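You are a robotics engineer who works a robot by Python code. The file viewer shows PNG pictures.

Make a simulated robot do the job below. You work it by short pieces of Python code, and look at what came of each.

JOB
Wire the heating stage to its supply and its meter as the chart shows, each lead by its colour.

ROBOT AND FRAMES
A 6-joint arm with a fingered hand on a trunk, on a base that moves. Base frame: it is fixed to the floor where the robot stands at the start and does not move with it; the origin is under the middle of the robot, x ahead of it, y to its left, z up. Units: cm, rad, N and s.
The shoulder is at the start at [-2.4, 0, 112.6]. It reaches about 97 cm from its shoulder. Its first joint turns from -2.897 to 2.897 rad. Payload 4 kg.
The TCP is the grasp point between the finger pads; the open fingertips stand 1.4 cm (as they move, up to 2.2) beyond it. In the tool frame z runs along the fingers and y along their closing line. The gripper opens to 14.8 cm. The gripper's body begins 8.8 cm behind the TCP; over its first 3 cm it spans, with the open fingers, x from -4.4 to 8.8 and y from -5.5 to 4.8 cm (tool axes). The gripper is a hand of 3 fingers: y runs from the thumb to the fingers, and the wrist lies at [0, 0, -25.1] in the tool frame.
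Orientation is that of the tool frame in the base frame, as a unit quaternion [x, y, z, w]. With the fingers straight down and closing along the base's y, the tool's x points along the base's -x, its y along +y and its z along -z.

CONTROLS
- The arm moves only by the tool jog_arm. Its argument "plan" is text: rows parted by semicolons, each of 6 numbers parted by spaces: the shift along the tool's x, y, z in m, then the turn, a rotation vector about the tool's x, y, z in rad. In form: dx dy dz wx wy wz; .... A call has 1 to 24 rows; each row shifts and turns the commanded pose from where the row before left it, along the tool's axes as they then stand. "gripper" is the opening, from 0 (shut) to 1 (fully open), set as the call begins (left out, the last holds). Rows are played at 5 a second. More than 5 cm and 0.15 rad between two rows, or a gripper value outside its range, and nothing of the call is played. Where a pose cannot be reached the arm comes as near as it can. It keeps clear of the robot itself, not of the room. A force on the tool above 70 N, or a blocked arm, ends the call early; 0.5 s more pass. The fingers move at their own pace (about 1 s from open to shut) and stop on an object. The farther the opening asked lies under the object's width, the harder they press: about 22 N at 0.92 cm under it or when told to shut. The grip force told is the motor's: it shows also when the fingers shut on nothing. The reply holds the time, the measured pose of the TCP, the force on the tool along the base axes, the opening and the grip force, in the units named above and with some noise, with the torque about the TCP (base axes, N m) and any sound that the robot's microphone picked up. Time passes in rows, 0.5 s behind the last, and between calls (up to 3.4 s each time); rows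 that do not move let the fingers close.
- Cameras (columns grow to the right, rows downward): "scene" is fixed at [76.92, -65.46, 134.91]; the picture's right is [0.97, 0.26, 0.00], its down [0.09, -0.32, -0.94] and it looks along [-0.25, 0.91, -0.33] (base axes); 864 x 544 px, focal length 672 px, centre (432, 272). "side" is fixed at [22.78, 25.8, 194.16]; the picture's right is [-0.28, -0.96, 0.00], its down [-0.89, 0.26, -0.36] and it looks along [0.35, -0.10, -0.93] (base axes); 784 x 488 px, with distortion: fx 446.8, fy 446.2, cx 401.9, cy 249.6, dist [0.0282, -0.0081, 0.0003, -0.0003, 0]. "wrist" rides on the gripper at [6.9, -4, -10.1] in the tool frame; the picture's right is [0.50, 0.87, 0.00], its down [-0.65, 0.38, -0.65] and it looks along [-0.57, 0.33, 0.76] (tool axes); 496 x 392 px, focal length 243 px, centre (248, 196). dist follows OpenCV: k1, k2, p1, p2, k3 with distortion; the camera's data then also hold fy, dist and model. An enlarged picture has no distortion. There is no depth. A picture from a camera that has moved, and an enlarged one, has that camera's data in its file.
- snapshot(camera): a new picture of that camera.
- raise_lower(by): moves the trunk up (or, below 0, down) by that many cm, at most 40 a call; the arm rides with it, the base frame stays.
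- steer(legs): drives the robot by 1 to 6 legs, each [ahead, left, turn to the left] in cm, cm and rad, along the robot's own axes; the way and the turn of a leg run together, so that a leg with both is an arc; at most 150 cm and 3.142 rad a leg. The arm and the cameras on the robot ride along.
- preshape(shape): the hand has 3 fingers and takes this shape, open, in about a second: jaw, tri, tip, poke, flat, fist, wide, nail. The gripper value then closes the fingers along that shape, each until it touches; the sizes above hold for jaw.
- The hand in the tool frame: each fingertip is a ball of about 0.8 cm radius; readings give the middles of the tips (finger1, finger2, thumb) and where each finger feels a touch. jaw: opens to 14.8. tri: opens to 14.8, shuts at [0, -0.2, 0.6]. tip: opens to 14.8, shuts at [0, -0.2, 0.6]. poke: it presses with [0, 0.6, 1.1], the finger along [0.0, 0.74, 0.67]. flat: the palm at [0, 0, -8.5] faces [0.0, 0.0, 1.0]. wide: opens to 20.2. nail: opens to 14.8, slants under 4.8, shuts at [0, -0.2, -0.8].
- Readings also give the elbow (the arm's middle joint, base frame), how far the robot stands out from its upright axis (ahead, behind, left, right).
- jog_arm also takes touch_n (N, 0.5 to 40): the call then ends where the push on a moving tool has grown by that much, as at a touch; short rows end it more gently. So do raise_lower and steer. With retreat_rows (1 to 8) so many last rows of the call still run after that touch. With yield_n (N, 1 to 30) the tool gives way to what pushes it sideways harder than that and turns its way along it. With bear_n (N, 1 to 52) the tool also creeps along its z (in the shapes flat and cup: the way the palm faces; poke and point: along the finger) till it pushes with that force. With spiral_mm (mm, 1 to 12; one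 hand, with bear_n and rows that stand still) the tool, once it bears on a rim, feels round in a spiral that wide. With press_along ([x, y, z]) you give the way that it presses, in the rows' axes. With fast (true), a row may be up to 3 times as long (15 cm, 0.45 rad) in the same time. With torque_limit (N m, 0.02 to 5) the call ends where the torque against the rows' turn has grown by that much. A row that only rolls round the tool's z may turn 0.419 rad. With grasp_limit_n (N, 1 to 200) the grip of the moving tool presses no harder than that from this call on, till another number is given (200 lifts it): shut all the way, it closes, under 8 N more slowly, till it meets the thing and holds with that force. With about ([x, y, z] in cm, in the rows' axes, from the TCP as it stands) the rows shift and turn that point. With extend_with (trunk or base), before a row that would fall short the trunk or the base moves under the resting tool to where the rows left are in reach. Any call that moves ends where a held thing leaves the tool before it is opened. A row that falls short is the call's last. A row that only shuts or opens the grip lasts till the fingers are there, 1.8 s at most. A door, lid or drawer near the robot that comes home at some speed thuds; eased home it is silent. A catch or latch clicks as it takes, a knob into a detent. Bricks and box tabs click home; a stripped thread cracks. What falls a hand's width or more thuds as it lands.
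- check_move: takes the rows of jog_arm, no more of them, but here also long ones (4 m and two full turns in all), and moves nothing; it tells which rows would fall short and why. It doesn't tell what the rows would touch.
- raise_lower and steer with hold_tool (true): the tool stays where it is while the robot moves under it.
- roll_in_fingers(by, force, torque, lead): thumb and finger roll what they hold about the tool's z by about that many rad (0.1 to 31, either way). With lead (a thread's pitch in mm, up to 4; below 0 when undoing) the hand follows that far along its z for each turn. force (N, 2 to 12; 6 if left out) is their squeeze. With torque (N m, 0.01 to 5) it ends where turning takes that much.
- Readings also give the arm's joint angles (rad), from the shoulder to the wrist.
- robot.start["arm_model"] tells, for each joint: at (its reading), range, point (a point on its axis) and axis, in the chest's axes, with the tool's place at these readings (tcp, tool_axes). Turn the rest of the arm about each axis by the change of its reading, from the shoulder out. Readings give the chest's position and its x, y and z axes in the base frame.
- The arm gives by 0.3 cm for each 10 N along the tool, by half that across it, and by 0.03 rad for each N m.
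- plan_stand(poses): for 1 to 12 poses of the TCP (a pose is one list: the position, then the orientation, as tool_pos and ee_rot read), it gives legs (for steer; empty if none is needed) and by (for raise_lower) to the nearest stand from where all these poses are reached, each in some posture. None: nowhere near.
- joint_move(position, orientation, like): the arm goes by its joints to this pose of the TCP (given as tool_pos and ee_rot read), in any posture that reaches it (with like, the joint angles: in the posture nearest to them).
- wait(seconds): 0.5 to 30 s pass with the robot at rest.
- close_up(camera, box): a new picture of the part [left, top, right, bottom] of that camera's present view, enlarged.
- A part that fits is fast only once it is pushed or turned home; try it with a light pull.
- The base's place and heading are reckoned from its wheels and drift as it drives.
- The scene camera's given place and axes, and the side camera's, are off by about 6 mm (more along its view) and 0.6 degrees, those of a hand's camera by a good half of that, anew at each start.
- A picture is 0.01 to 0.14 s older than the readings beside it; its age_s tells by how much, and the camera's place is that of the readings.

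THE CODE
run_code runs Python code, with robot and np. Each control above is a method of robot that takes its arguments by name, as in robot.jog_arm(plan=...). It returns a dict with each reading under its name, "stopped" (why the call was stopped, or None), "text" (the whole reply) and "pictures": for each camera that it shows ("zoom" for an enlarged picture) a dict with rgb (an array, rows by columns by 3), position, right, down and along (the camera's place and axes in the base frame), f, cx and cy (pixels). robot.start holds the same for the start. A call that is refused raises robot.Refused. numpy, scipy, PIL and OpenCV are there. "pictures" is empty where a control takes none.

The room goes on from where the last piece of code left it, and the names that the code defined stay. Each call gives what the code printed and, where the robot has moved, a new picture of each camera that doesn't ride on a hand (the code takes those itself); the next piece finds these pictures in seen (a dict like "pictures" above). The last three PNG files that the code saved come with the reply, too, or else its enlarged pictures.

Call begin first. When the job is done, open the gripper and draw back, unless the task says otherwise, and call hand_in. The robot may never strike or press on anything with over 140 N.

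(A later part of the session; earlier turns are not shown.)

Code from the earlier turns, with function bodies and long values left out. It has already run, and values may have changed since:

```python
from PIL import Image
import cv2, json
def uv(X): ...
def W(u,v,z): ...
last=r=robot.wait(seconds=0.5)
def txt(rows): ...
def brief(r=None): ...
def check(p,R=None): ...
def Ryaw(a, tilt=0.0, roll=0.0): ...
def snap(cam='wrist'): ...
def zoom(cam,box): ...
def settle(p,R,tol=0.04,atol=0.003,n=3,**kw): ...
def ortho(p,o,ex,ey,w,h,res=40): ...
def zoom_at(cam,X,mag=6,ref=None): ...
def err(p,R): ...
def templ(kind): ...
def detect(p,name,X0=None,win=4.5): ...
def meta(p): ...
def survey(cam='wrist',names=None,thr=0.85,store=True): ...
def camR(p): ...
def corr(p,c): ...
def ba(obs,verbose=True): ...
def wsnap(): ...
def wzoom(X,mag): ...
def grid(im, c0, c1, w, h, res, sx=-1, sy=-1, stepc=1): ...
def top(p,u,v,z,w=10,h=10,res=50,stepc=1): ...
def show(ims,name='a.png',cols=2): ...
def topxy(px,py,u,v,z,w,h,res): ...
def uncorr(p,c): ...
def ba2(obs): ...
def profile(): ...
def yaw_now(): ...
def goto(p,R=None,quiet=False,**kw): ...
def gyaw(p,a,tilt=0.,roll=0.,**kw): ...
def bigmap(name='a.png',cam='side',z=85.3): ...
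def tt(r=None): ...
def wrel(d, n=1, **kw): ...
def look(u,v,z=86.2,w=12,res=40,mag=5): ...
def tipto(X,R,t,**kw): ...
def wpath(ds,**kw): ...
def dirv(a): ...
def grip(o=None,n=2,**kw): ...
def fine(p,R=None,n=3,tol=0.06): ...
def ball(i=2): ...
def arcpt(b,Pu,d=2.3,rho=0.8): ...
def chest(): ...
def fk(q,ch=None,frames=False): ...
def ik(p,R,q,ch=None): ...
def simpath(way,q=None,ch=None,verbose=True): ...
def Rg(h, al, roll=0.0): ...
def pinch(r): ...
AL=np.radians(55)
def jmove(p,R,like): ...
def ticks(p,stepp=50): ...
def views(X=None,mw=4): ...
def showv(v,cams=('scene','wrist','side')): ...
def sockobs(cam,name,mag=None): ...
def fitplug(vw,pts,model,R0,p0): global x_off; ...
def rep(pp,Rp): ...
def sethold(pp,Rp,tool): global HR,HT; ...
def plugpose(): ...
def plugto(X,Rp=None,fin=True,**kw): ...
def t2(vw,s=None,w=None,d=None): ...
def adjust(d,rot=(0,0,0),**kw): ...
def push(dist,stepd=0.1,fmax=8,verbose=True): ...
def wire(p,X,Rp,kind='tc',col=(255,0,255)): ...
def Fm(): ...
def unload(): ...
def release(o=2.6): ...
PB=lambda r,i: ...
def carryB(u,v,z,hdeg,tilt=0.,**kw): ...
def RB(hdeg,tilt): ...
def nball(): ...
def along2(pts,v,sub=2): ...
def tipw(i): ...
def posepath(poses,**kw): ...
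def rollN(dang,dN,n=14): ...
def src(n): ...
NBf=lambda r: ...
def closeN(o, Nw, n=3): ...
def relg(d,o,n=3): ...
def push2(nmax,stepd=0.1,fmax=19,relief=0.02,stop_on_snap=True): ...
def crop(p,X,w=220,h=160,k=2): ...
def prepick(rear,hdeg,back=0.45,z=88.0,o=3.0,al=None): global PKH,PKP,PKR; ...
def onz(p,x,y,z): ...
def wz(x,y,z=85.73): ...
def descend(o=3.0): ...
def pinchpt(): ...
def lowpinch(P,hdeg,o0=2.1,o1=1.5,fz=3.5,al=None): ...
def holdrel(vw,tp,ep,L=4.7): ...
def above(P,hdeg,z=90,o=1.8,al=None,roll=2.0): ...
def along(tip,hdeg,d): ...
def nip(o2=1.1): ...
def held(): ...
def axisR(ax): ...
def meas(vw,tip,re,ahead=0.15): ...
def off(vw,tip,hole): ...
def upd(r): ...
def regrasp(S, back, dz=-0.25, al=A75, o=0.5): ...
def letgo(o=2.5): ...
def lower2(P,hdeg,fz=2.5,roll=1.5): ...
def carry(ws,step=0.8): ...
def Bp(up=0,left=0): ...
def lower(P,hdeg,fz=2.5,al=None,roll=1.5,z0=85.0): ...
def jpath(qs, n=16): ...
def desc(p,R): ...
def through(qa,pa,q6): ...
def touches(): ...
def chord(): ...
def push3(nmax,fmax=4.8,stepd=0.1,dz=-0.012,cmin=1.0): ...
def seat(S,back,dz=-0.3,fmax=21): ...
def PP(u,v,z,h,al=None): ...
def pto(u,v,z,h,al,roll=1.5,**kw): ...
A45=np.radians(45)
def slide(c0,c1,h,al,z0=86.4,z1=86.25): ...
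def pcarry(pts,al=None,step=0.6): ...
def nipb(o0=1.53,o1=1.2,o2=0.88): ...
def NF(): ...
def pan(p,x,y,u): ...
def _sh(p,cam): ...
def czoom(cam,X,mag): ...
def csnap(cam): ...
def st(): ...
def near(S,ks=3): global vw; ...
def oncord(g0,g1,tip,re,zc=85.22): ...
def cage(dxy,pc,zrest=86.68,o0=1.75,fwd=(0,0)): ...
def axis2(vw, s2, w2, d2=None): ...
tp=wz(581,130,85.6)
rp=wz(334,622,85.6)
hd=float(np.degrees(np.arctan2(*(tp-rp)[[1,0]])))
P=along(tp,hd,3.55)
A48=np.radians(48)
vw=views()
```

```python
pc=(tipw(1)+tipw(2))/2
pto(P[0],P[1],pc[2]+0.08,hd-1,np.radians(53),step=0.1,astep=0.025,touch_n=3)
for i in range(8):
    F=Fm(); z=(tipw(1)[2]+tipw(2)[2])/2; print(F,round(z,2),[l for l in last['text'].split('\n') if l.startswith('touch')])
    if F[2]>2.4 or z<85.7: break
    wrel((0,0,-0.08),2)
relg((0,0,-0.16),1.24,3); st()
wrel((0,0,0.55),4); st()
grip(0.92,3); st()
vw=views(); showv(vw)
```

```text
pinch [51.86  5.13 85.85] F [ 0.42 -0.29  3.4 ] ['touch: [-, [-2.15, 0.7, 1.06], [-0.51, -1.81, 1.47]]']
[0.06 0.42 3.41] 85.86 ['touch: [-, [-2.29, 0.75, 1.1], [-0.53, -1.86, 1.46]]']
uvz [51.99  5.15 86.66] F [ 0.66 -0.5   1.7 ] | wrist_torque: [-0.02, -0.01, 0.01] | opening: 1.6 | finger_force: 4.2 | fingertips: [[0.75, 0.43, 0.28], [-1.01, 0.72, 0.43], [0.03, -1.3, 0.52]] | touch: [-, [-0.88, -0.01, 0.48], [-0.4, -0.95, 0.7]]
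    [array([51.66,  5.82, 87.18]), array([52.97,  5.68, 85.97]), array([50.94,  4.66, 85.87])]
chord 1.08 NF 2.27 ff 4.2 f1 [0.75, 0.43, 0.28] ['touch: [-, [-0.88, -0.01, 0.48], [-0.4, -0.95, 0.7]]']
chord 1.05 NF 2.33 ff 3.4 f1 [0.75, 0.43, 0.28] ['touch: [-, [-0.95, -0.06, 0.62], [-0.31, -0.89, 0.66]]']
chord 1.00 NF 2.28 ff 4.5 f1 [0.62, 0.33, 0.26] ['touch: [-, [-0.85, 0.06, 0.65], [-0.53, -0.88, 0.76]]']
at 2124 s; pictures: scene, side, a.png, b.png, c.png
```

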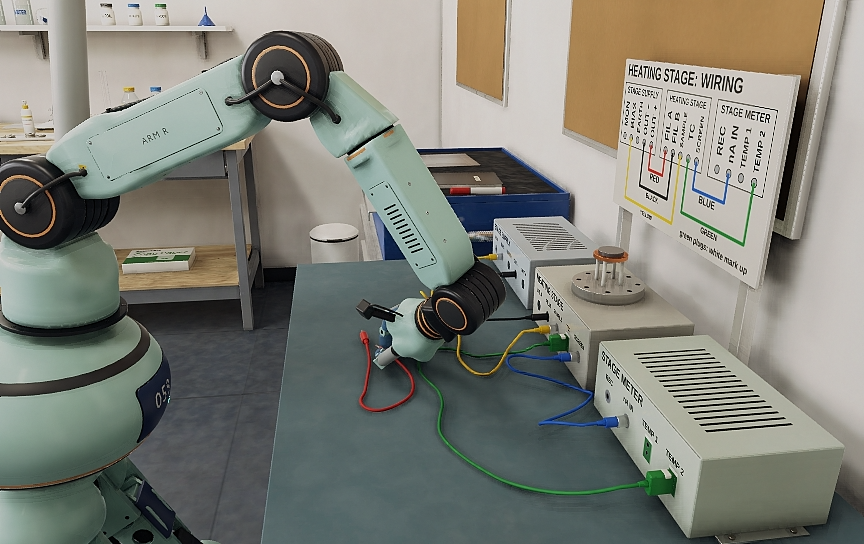

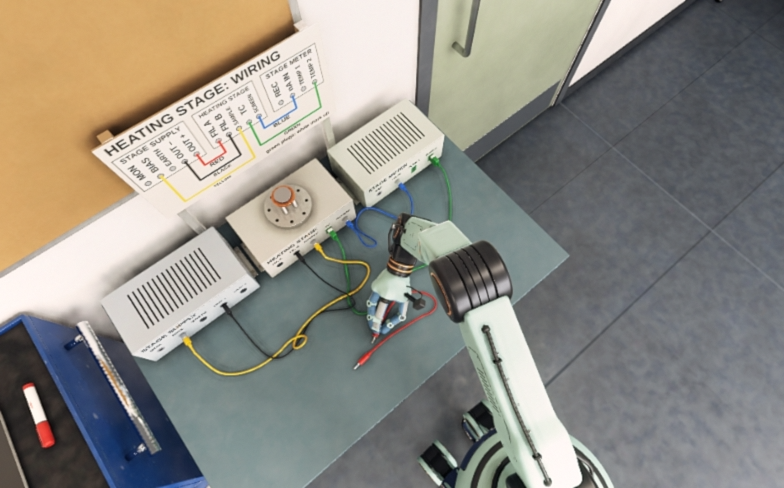

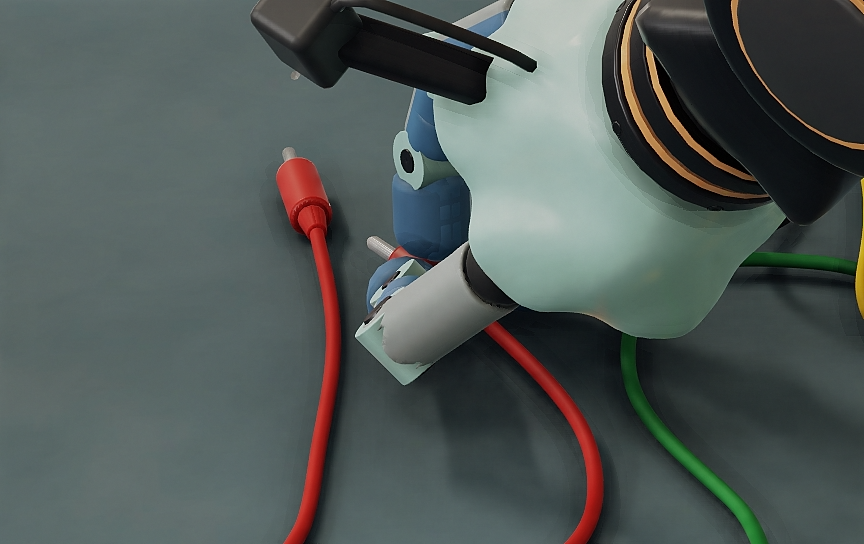

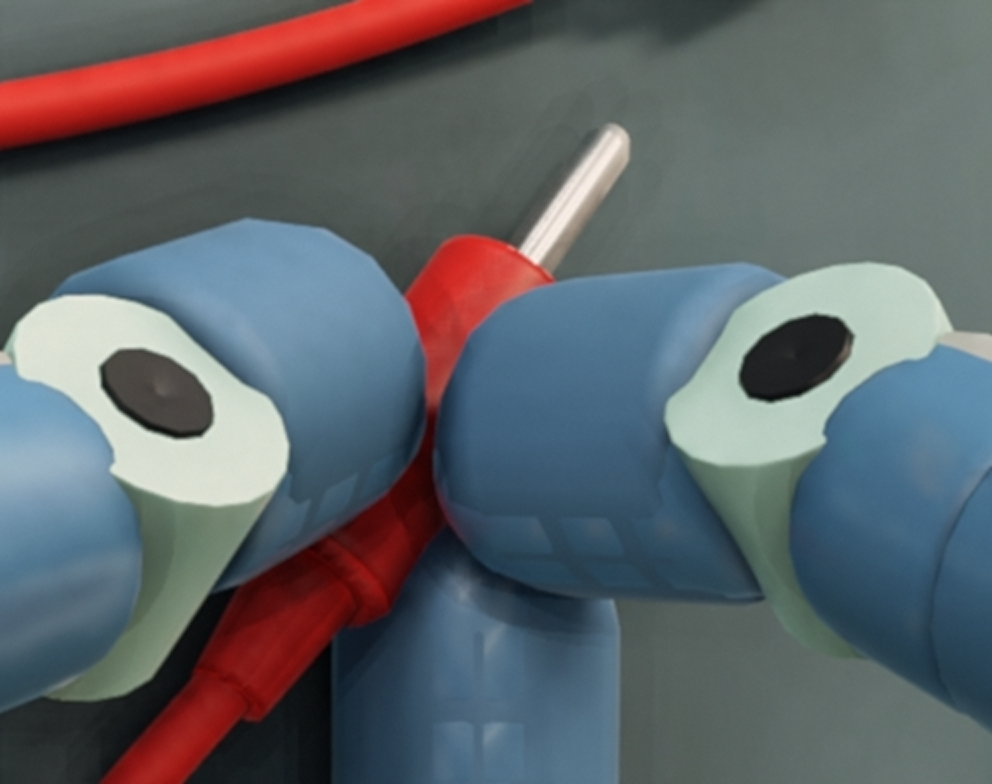

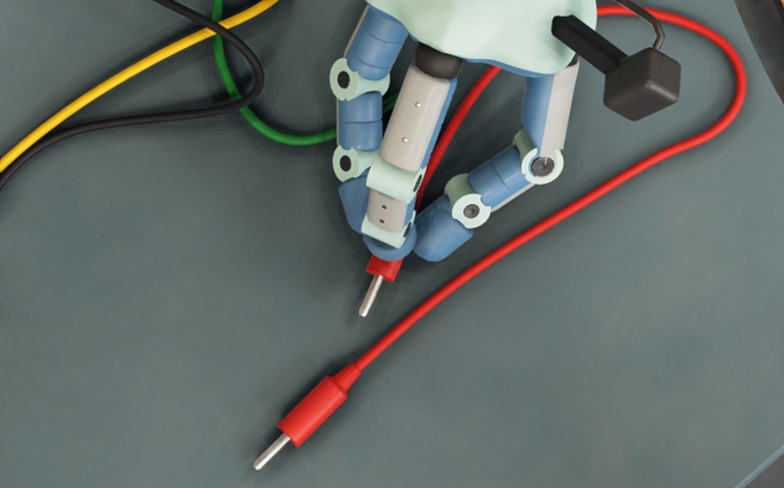

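```python
ok=pcarry([(52.6,7.5,87.2,108),(54,13,87.4,92)],al=np.radians(53),step=0.4); st()
vw=views(); showv(vw,('wrist','scene')); bigmap('c.png')
```

```text
uvz [52.77  7.57 87.98] F [-0.71  0.63  0.  ] | wrist_torque: [0.03, -0.05, -0.02] | opening: 1.16 | finger_force: 2.5 | fingertips: [[0.79, 0.43, 0.33], [-1.1, 0.65, 0.55], [0.03, -1.3, 0.52]] | touch: [-, [-1.02, -0.02, 0.67], [-0.5, -0.84, 0.63]]
uvz [54.08 12.92 88.28] F [-0.07  0.35  0.2 ] | wrist_torque: [-0.01, 0.0, 0.0] | opening: 1.17 | finger_force: 2.7 | fingertips: [[0.79, 0.43, 0.33], [-1.07, 0.55, 0.6], [0.03, -1.3, 0.52]] | touch: [-, [-1.0, 0.0, 0.76], [-0.56, -0.96, 0.71]]
chord 1.06 NF 2.15 ff 2.7 f1 [0.79, 0.43, 0.33] ['touch: [-, [-1.0, 0.0, 0.76], [-0.56, -0.96, 0.71]]']
at 2129 s; pictures: scene, side, a.png, b.png, c.png
```

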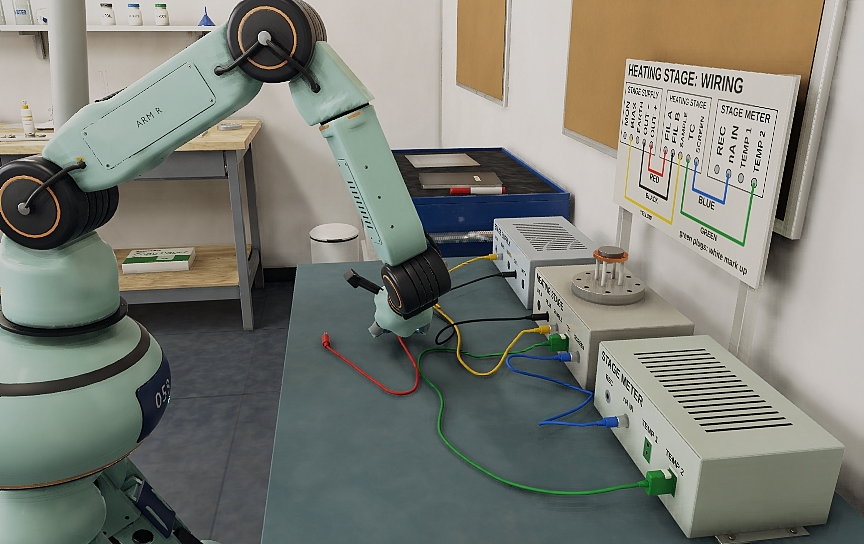

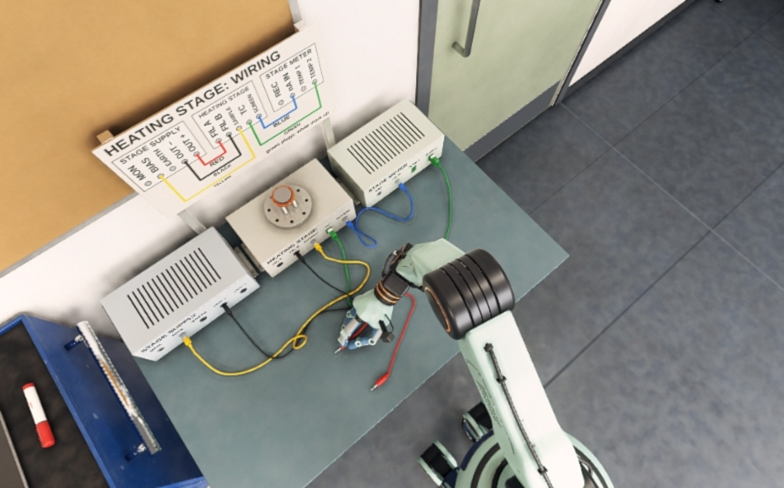

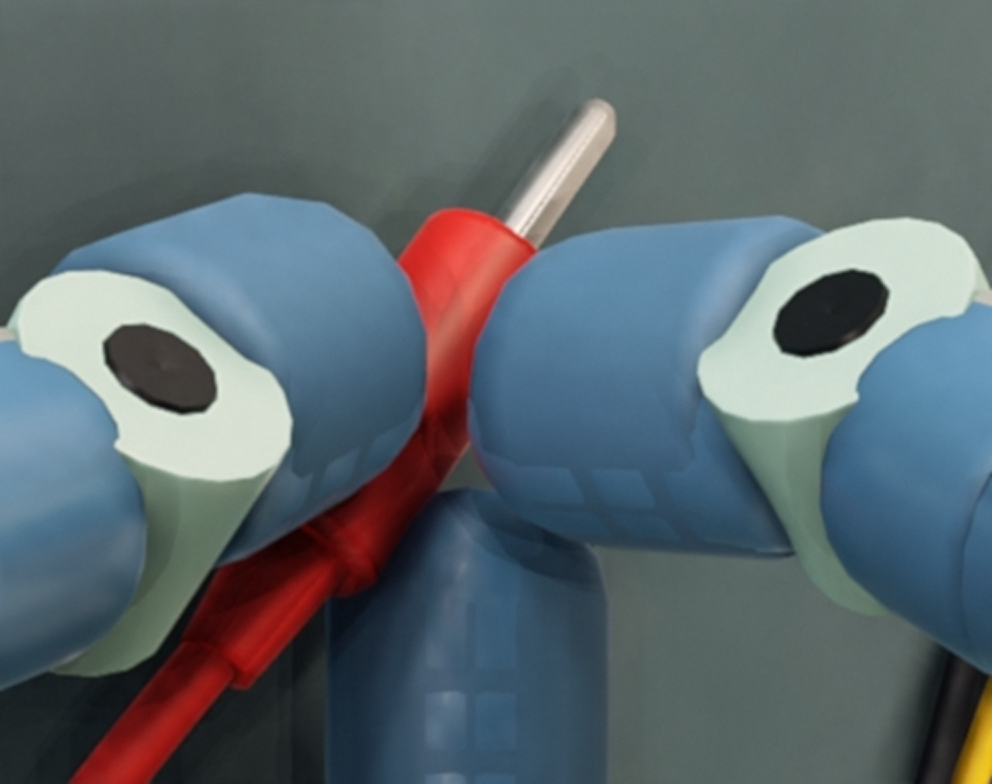

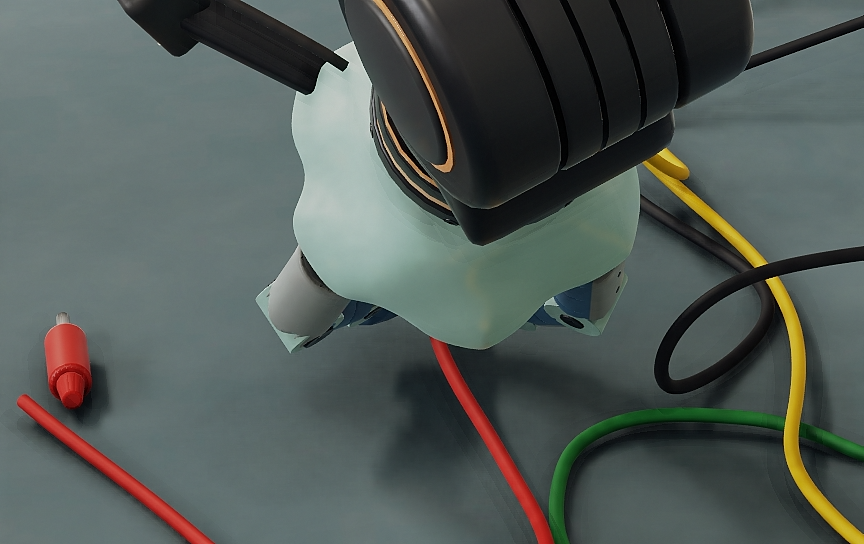

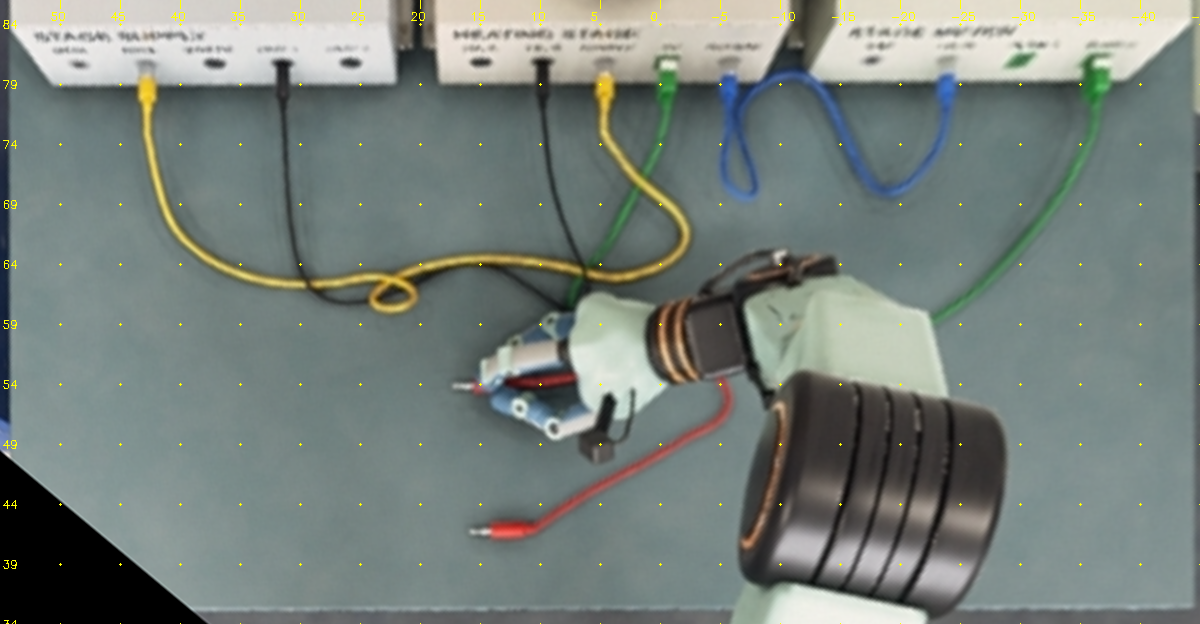

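```python
r=upd(robot.wait(seconds=0.5)); st()
X=W(42,11,85.6)
show([crop(czoom('scene',X,6),X,200,130,2),crop(czoom('side',X,6),X,200,130,2)],'a.png',2)
```

```text
chord 1.02 NF 2.15 ff 2.8 f1 [0.79, 0.43, 0.33] ['touch: [-, [-0.99, 0.01, 0.75], [-0.46, -0.86, 0.73]]']
at 2130 s; pictures: scene, side, a.png
```

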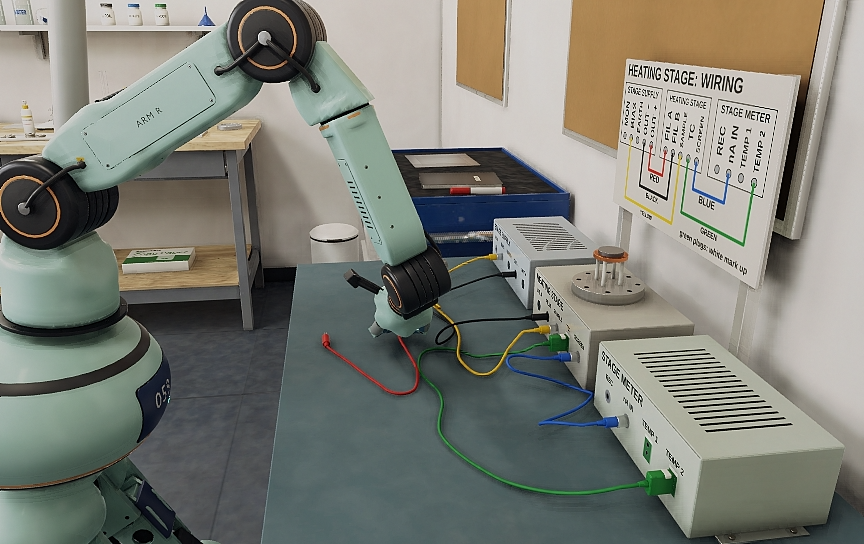

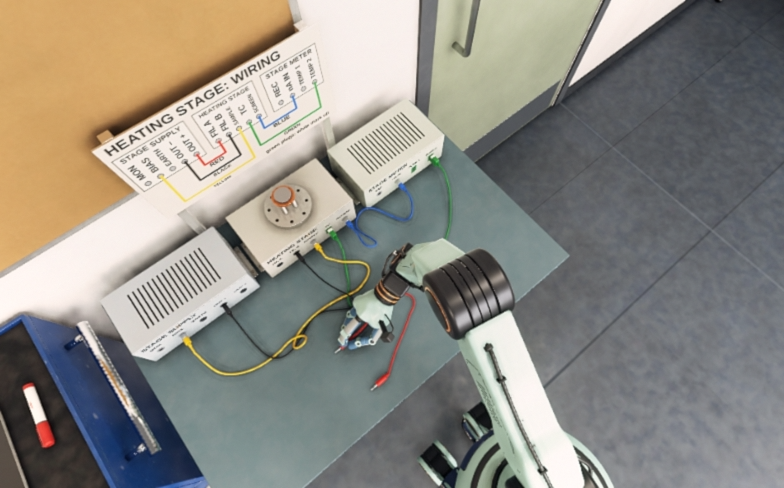

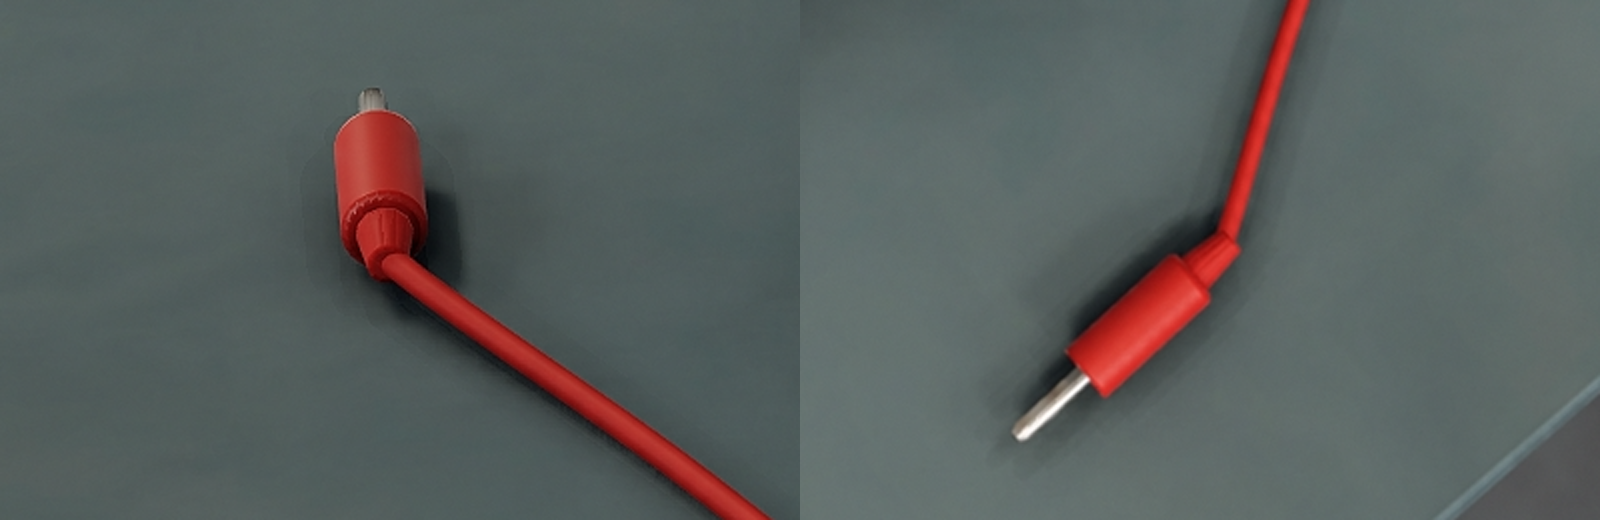

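```python
ok=pcarry([(57,15,89.5,78),(61,16,91,55)],al=AL,step=0.4); st()
vw=views(); showv(vw,('wrist',)); bigmap('c.png')
```

```text
uvz [56.99 14.85 90.35] F [ 0.38  0.38 -0.1 ] | wrist_torque: [0.02, -0.01, -0.02] | opening: 1.23 | finger_force: 3.8 | fingertips: [[0.79, 0.43, 0.33], [-1.03, 0.58, 0.46], [-0.05, -1.27, 0.6]] | touch: [-, [-0.85, 0.01, 0.63], [-0.39, -0.92, 0.69]]
uvz [60.94 15.92 91.76] F [0.39 0.16 0.  ] | wrist_torque: [-0.01, 0.01, 0.0] | opening: 1.05 | finger_force: 3.0 | fingertips: [[0.8, 0.41, 0.46], [-1.09, 0.56, 0.53], [-0.05, -1.27, 0.6]] | touch: [-, [-0.99, -0.06, 0.74], [-0.46, -0.79, 0.67]]
chord 0.90 NF 2.11 ff 3.0 f1 [0.8, 0.41, 0.46] ['touch: [-, [-0.99, -0.06, 0.74], [-0.46, -0.79, 0.67]]']
at 2135 s; pictures: scene, side, a.png, c.png
```

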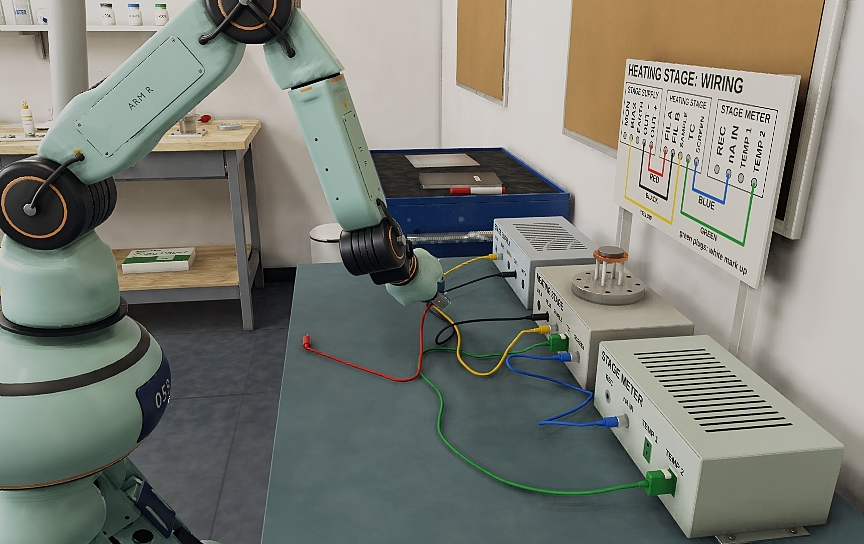

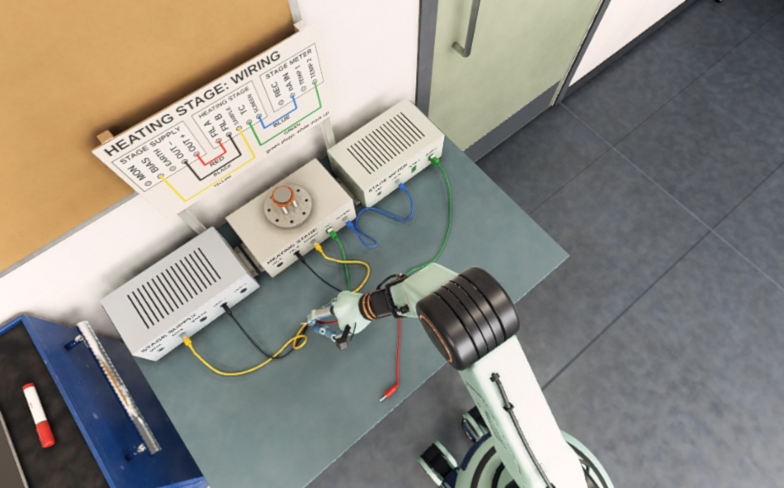

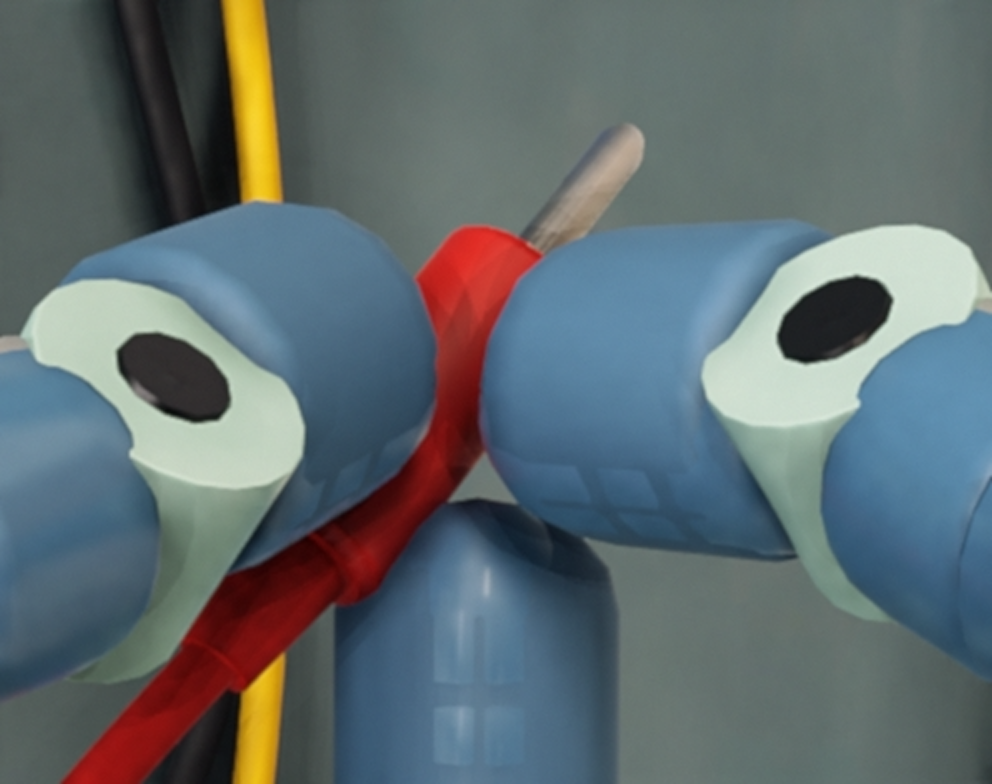

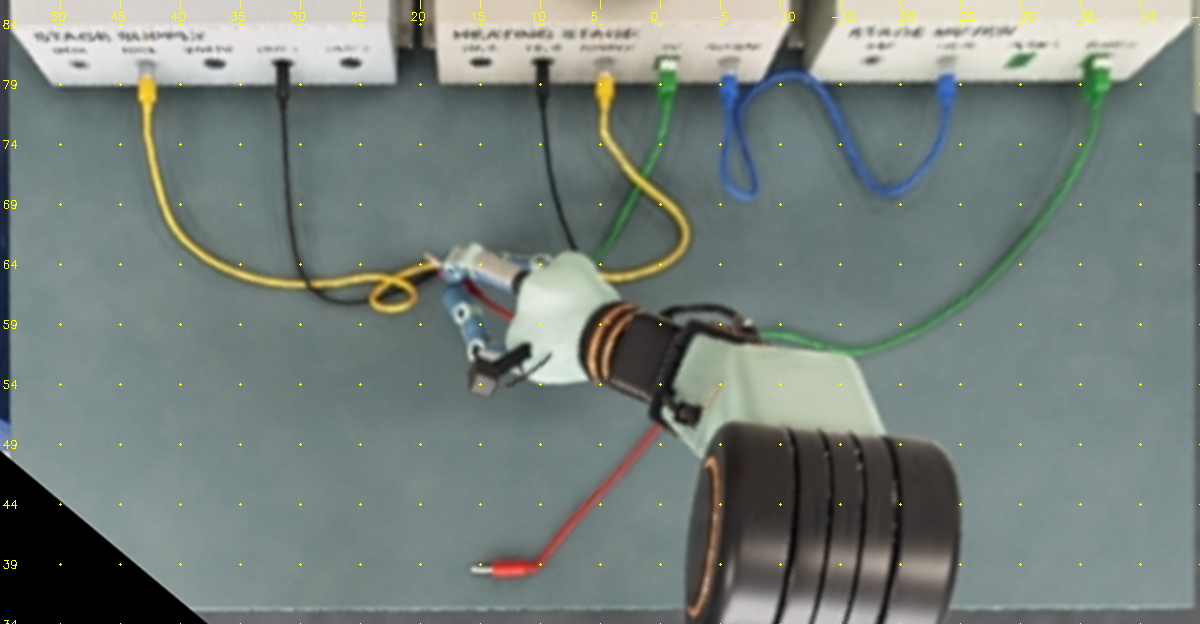

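```python
ok=pcarry([(65,15.5,90.8,42),(69,16,90.3,28)],al=AL,step=0.4); st()
vw=views(); showv(vw,('wrist','scene')); bigmap('c.png')
```

```text
uvz [64.94 15.46 91.64] F [ 0.41 -0.07 -0.8 ] | wrist_torque: [0.02, 0.01, -0.03] | opening: 1.05 | finger_force: 2.8 | fingertips: [[0.8, 0.41, 0.46], [-1.09, 0.56, 0.53], [-0.05, -1.27, 0.6]] | touch: [-, [-0.99, -0.01, 0.73], [-0.55, -0.82, 0.73]]
   !!! stopped in row 11: the held thing left the tool; the commanded pose is now the measured one
uvz [68.83 15.92 91.39] F [0.43 0.25 0.  ] | wrist_torque: [0.0, 0.0, 0.0] | opening: 0.86 | finger_force: 0.0 | fingertips: [[1.06, 0.59, 0.61], [-0.92, 0.56, 0.57], [0.08, -1.21, 0.52]] | stopped in row 11: the held thing left the tool; the commanded pose is now the measured one
STOP
chord 0.00 NF 2.03 ff 0.0 f1 [1.06, 0.59, 0.61] []
at 2141 s; pictures: scene, side, a.png, b.png, c.png
```

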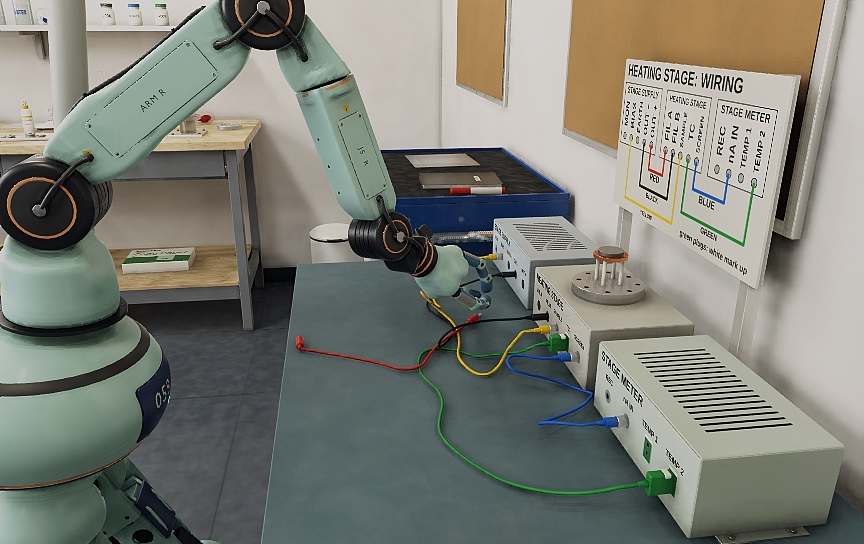

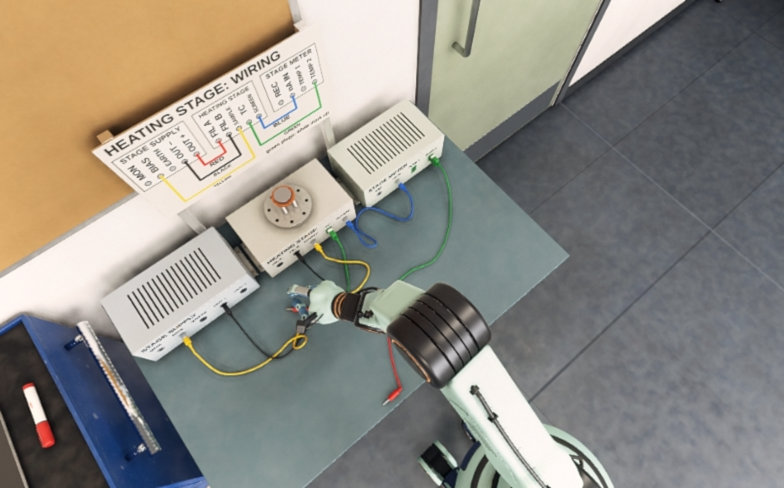

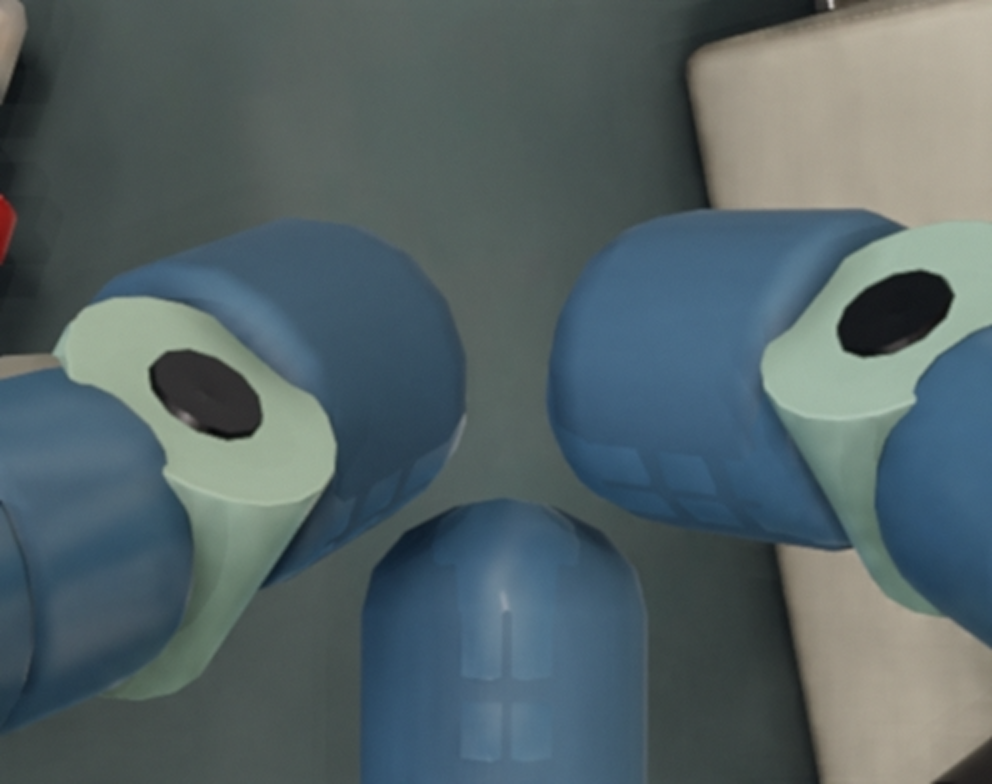

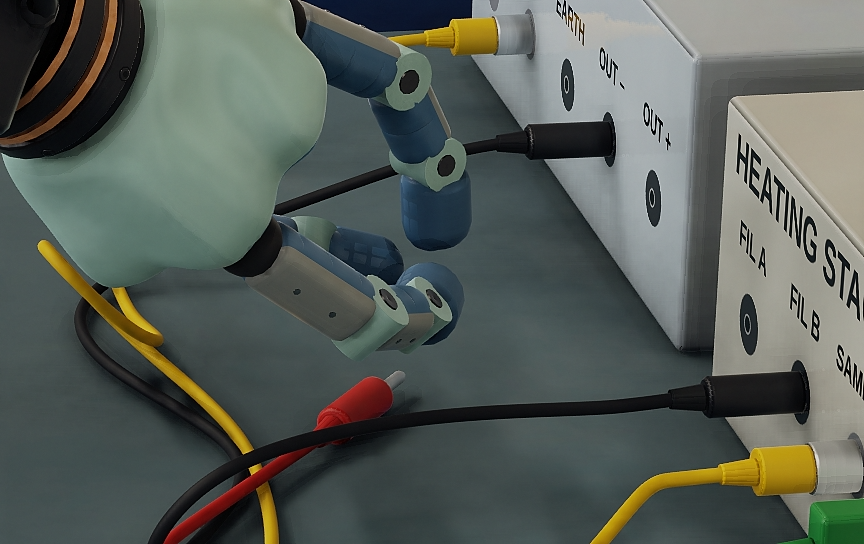

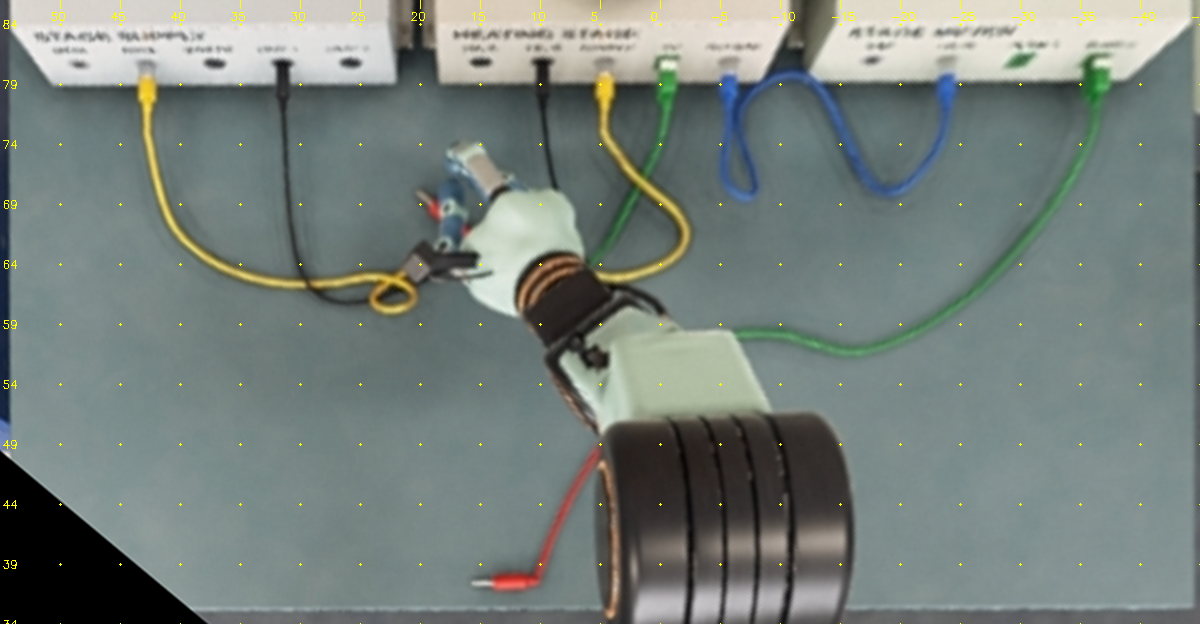

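```python
relg((-0.5,0,3),2.1,4)
pto(62,32,102,30,AL,step=1.5)
X=W(64,14,86)
vw=dict(scene=czoom('scene',X,4),side=czoom('side',X,4)); 
Image.fromarray(np.asarray(vw['scene']['rgb']).astype(np.uint8)).save('a.png')
Image.fromarray(cv2.resize(np.asarray(vw['side']['rgb']).astype(np.uint8),None,fx=1,fy=1)).save('b.png')
bigmap('c.png')
```

```text
uvz [68.48 15.97 94.48] F [-0.16 -0.37  0.8 ] | wrist_torque: [0.01, 0.0, 0.02] | opening: 2.09 | finger_force: 0.2 | fingertips: [[1.6, 0.95, 0.65], [-1.61, 0.89, 0.56], [-0.09, -1.76, 0.63]]
    [array([69.91, 16.68, 95.63]), array([69.15, 14.58, 93.34]), array([67.74, 17.28, 93.38])]
   pinch [ 61.81  31.98 101.93] F [-0.01  0.22 -0.4 ] []
at 2145 s; pictures: scene, side, a.png, b.png, c.png
```

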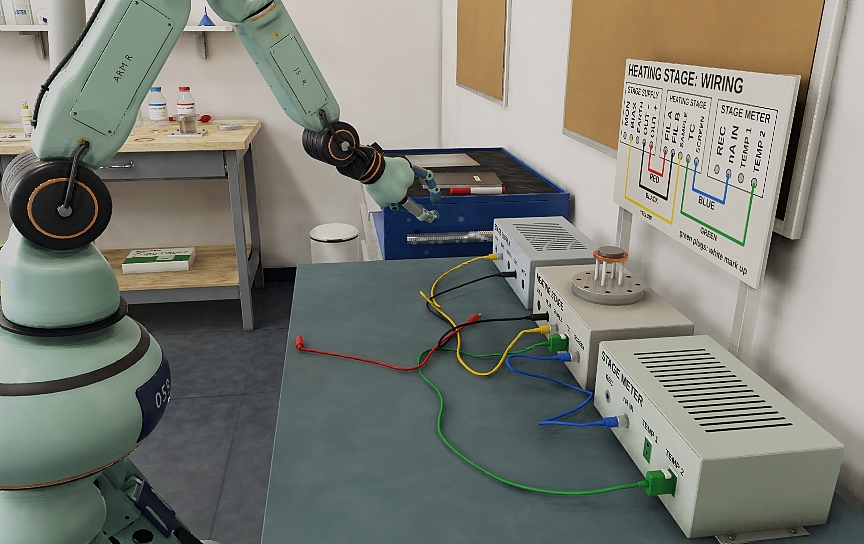

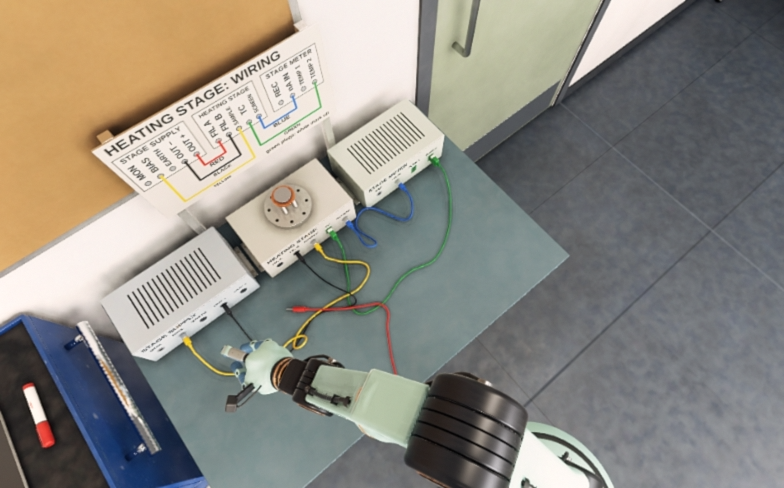

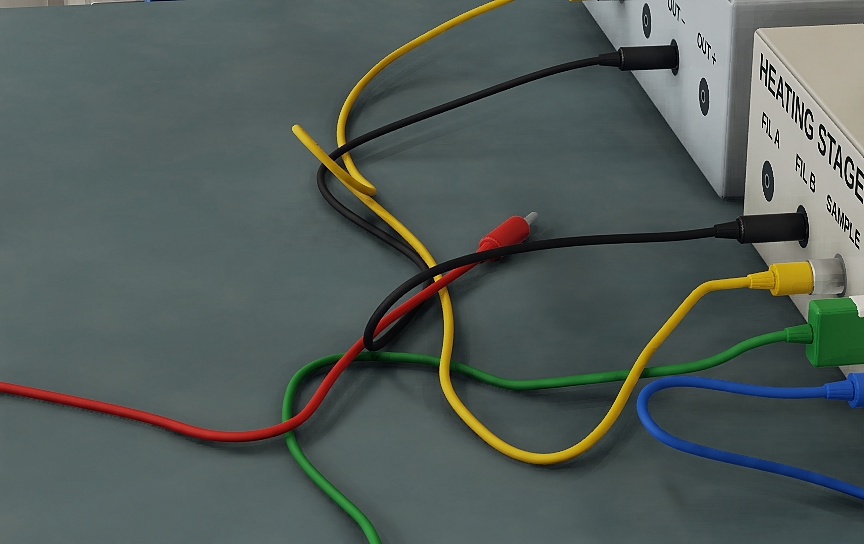

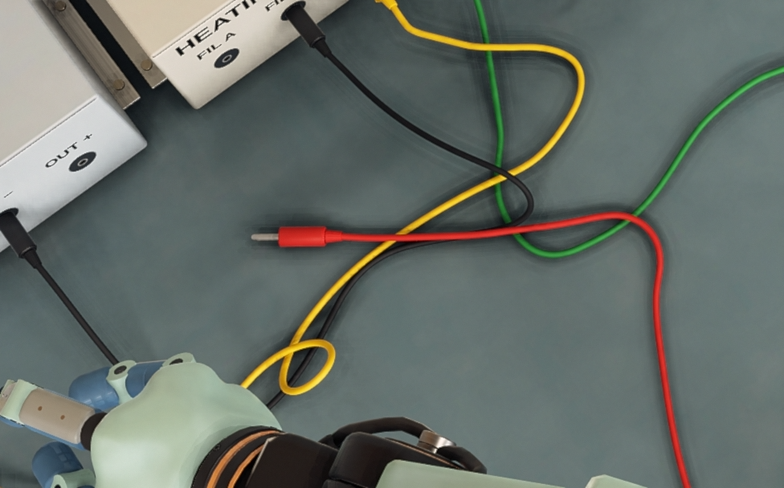

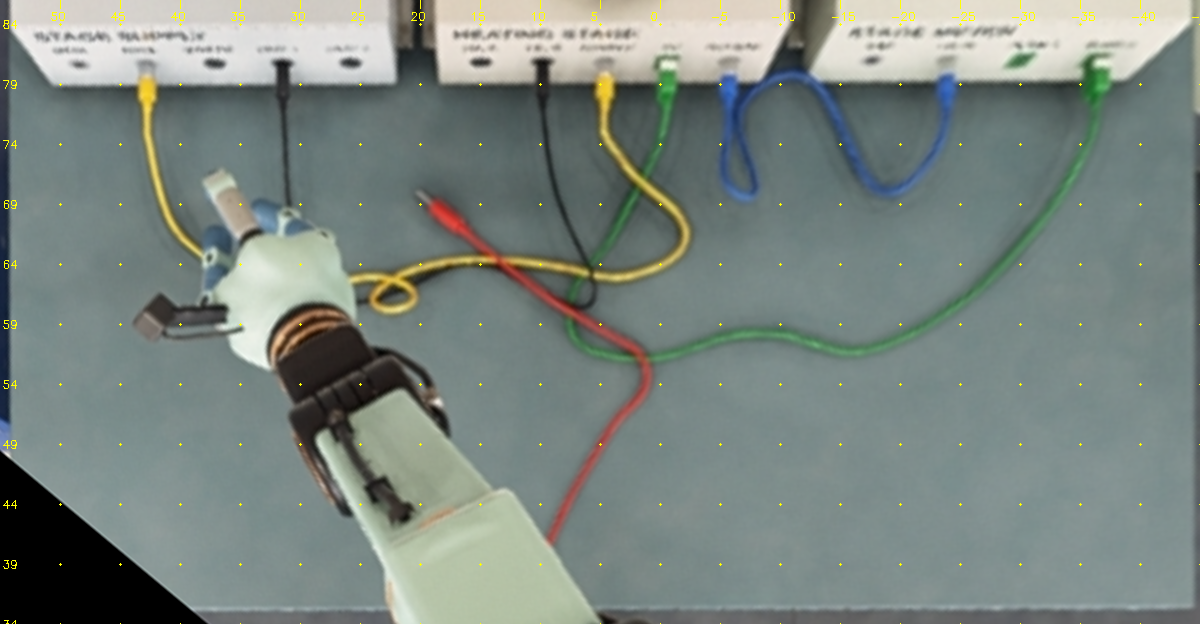

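```python
for nm,s_,d_ in (('tip',(534,215),(254,237)),('bodyfront',(518,225),(279,237)),('bodyrear',(490,245),(326,237)),('cross yel',(441,282),(400,237)),('curl top',(296,128),(310,385)),('curl base',(372,190),(290,350))):
    t,e=t2(vw,s=s_,d=d_); print(nm,uv(t),e)
def curve3(vw,spts,dpts):
    # for each side-camera point find the best match on the scene polyline
    sp=np.array(spts,float); dense=np.vstack([np.linspace(sp[i],sp[i+1],30) for i in range(len(sp)-1)])
    for d_ in dpts:
        best=min(((max(t2(vw,s=tuple(s_),d=d_)[1]),i) for i,s_ in enumerate(dense)))
        print(d_,uv(t2(vw,s=tuple(dense[best[1]]),d=d_)[0]),best[0])
print('yellow'); curve3(vw,[(365,198),(400,228),(428,258),(445,295),(448,330),(444,370),(448,395)],[(300,328),(320,303),(350,272),(400,235),(450,203),(490,183)])
print('red'); curve3(vw,[(470,262),(441,282),(400,310),(360,345),(330,380),(305,412),(285,428),(240,437),(190,430),(100,408)],[(360,237),(400,237),(450,236),(500,233),(560,224),(620,215),(655,240),(657,300)])
```

```text
tip [69.78 20.14 85.71] [0.02, 0.02]
bodyfront [68.78 18.95 85.79] [0.02, 0.02]
bodyrear [66.99 16.72 85.88] [0.05, 0.05]
cross yel [64.14 13.21 85.88] [0.07, 0.07]
curl top [59.06 22.38 89.81] [0.0, 0.0]
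curl base [62.49 22.32 86.5 ] [0.07, 0.07]
yellow
(300, 328) [63.52 21.17 85.19] 0.01
(320, 303) [64.06 19.37 85.01] 0.0
(350, 272) [64.66 16.85 84.44] 0.0
(400, 235) [64.22 13.14 85.68] 0.0
(450, 203) [62.97  9.75 88.77] 0.0
(490, 183) [61.84  7.31 90.77] 0.0
red
(360, 237) [65.66 15.11 85.76] 0.0
(400, 237) [64.09 13.21 85.81] 0.0
(450, 236) [62.15 10.81 85.94] 0.0
(500, 233) [60.36  8.32 85.94] 0.0
(560, 224) [58.48  5.13 85.95] 0.01
(620, 215) [56.61  1.91 85.84] 0.01
(655, 240) [54.04  1.19 85.59] 0.01
(657, 300) [51.12  3.4  85.31] 0.0
at 2145 s; pictures: none, as the robot has not moved
```

```python
print([l for l in last['text'].split('\n') if l.startswith('shape')])
q,ok=simpath([PP(50,24,100,60,AL),PP(38,12,94,90,AL),PP(37.5,12,85.8,90,AL),PP(46,20,87,90,AL)]); print(ok)
pto(50,24,100,60,AL,step=2.0)
above((37.5,12.1),90,z=88.3,o=1.75)
vw=views(W(37.5,13,85.6),3); showv(vw)
```

```text
['shape: jaw']
[ 50.01  24.01 101.03] q [-0.11  0.26  2.43 -1.18 -0.79  1.41] maxstep 0.22 min|q6| 0.47 
[38.   12.01 95.03] q [ 0.35  0.46  2.42 -2.   -1.06  1.19] maxstep 0.10 min|q6| 0.84 
[37.5  12.01 86.83] q [ 0.35  0.72  2.37 -1.87 -0.98  0.96] maxstep 0.07 min|q6| 0.98 
[46.   20.01 88.03] q [ 0.08  0.71  2.18 -1.74 -0.99  1.2 ] maxstep 0.06 min|q6| 0.99 
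True
   pinch [50.09 23.84 99.85] F [1.   0.55 0.1 ] []
[37.54 12.01 94.3 ] q [ 0.35  0.48  2.41 -2.01 -1.05  1.21] maxstep 0.09 min|q6| 0.85 
[37.54 12.01 89.3 ] q [ 0.34  0.64  2.38 -1.93 -1.    1.08] maxstep 0.08 min|q6| 1.00 
[37.54 12.01 86.8 ] q [ 0.34  0.72  2.35 -1.9  -0.98  1.01] maxstep 0.04 min|q6| 0.98 
uvz [37.5  11.86 89.31] F [-0.91 -0.59  0.1 ] | wrist_torque: [0.02, 0.0, 0.0] | opening: 1.71 | finger_force: 0.2 | fingertips: [[1.43, 0.87, 0.61], [-1.33, 0.86, 0.67], [0.07, -1.73, 0.6]]
at 2154 s; pictures: scene, side, a.png, b.png, c.png
```

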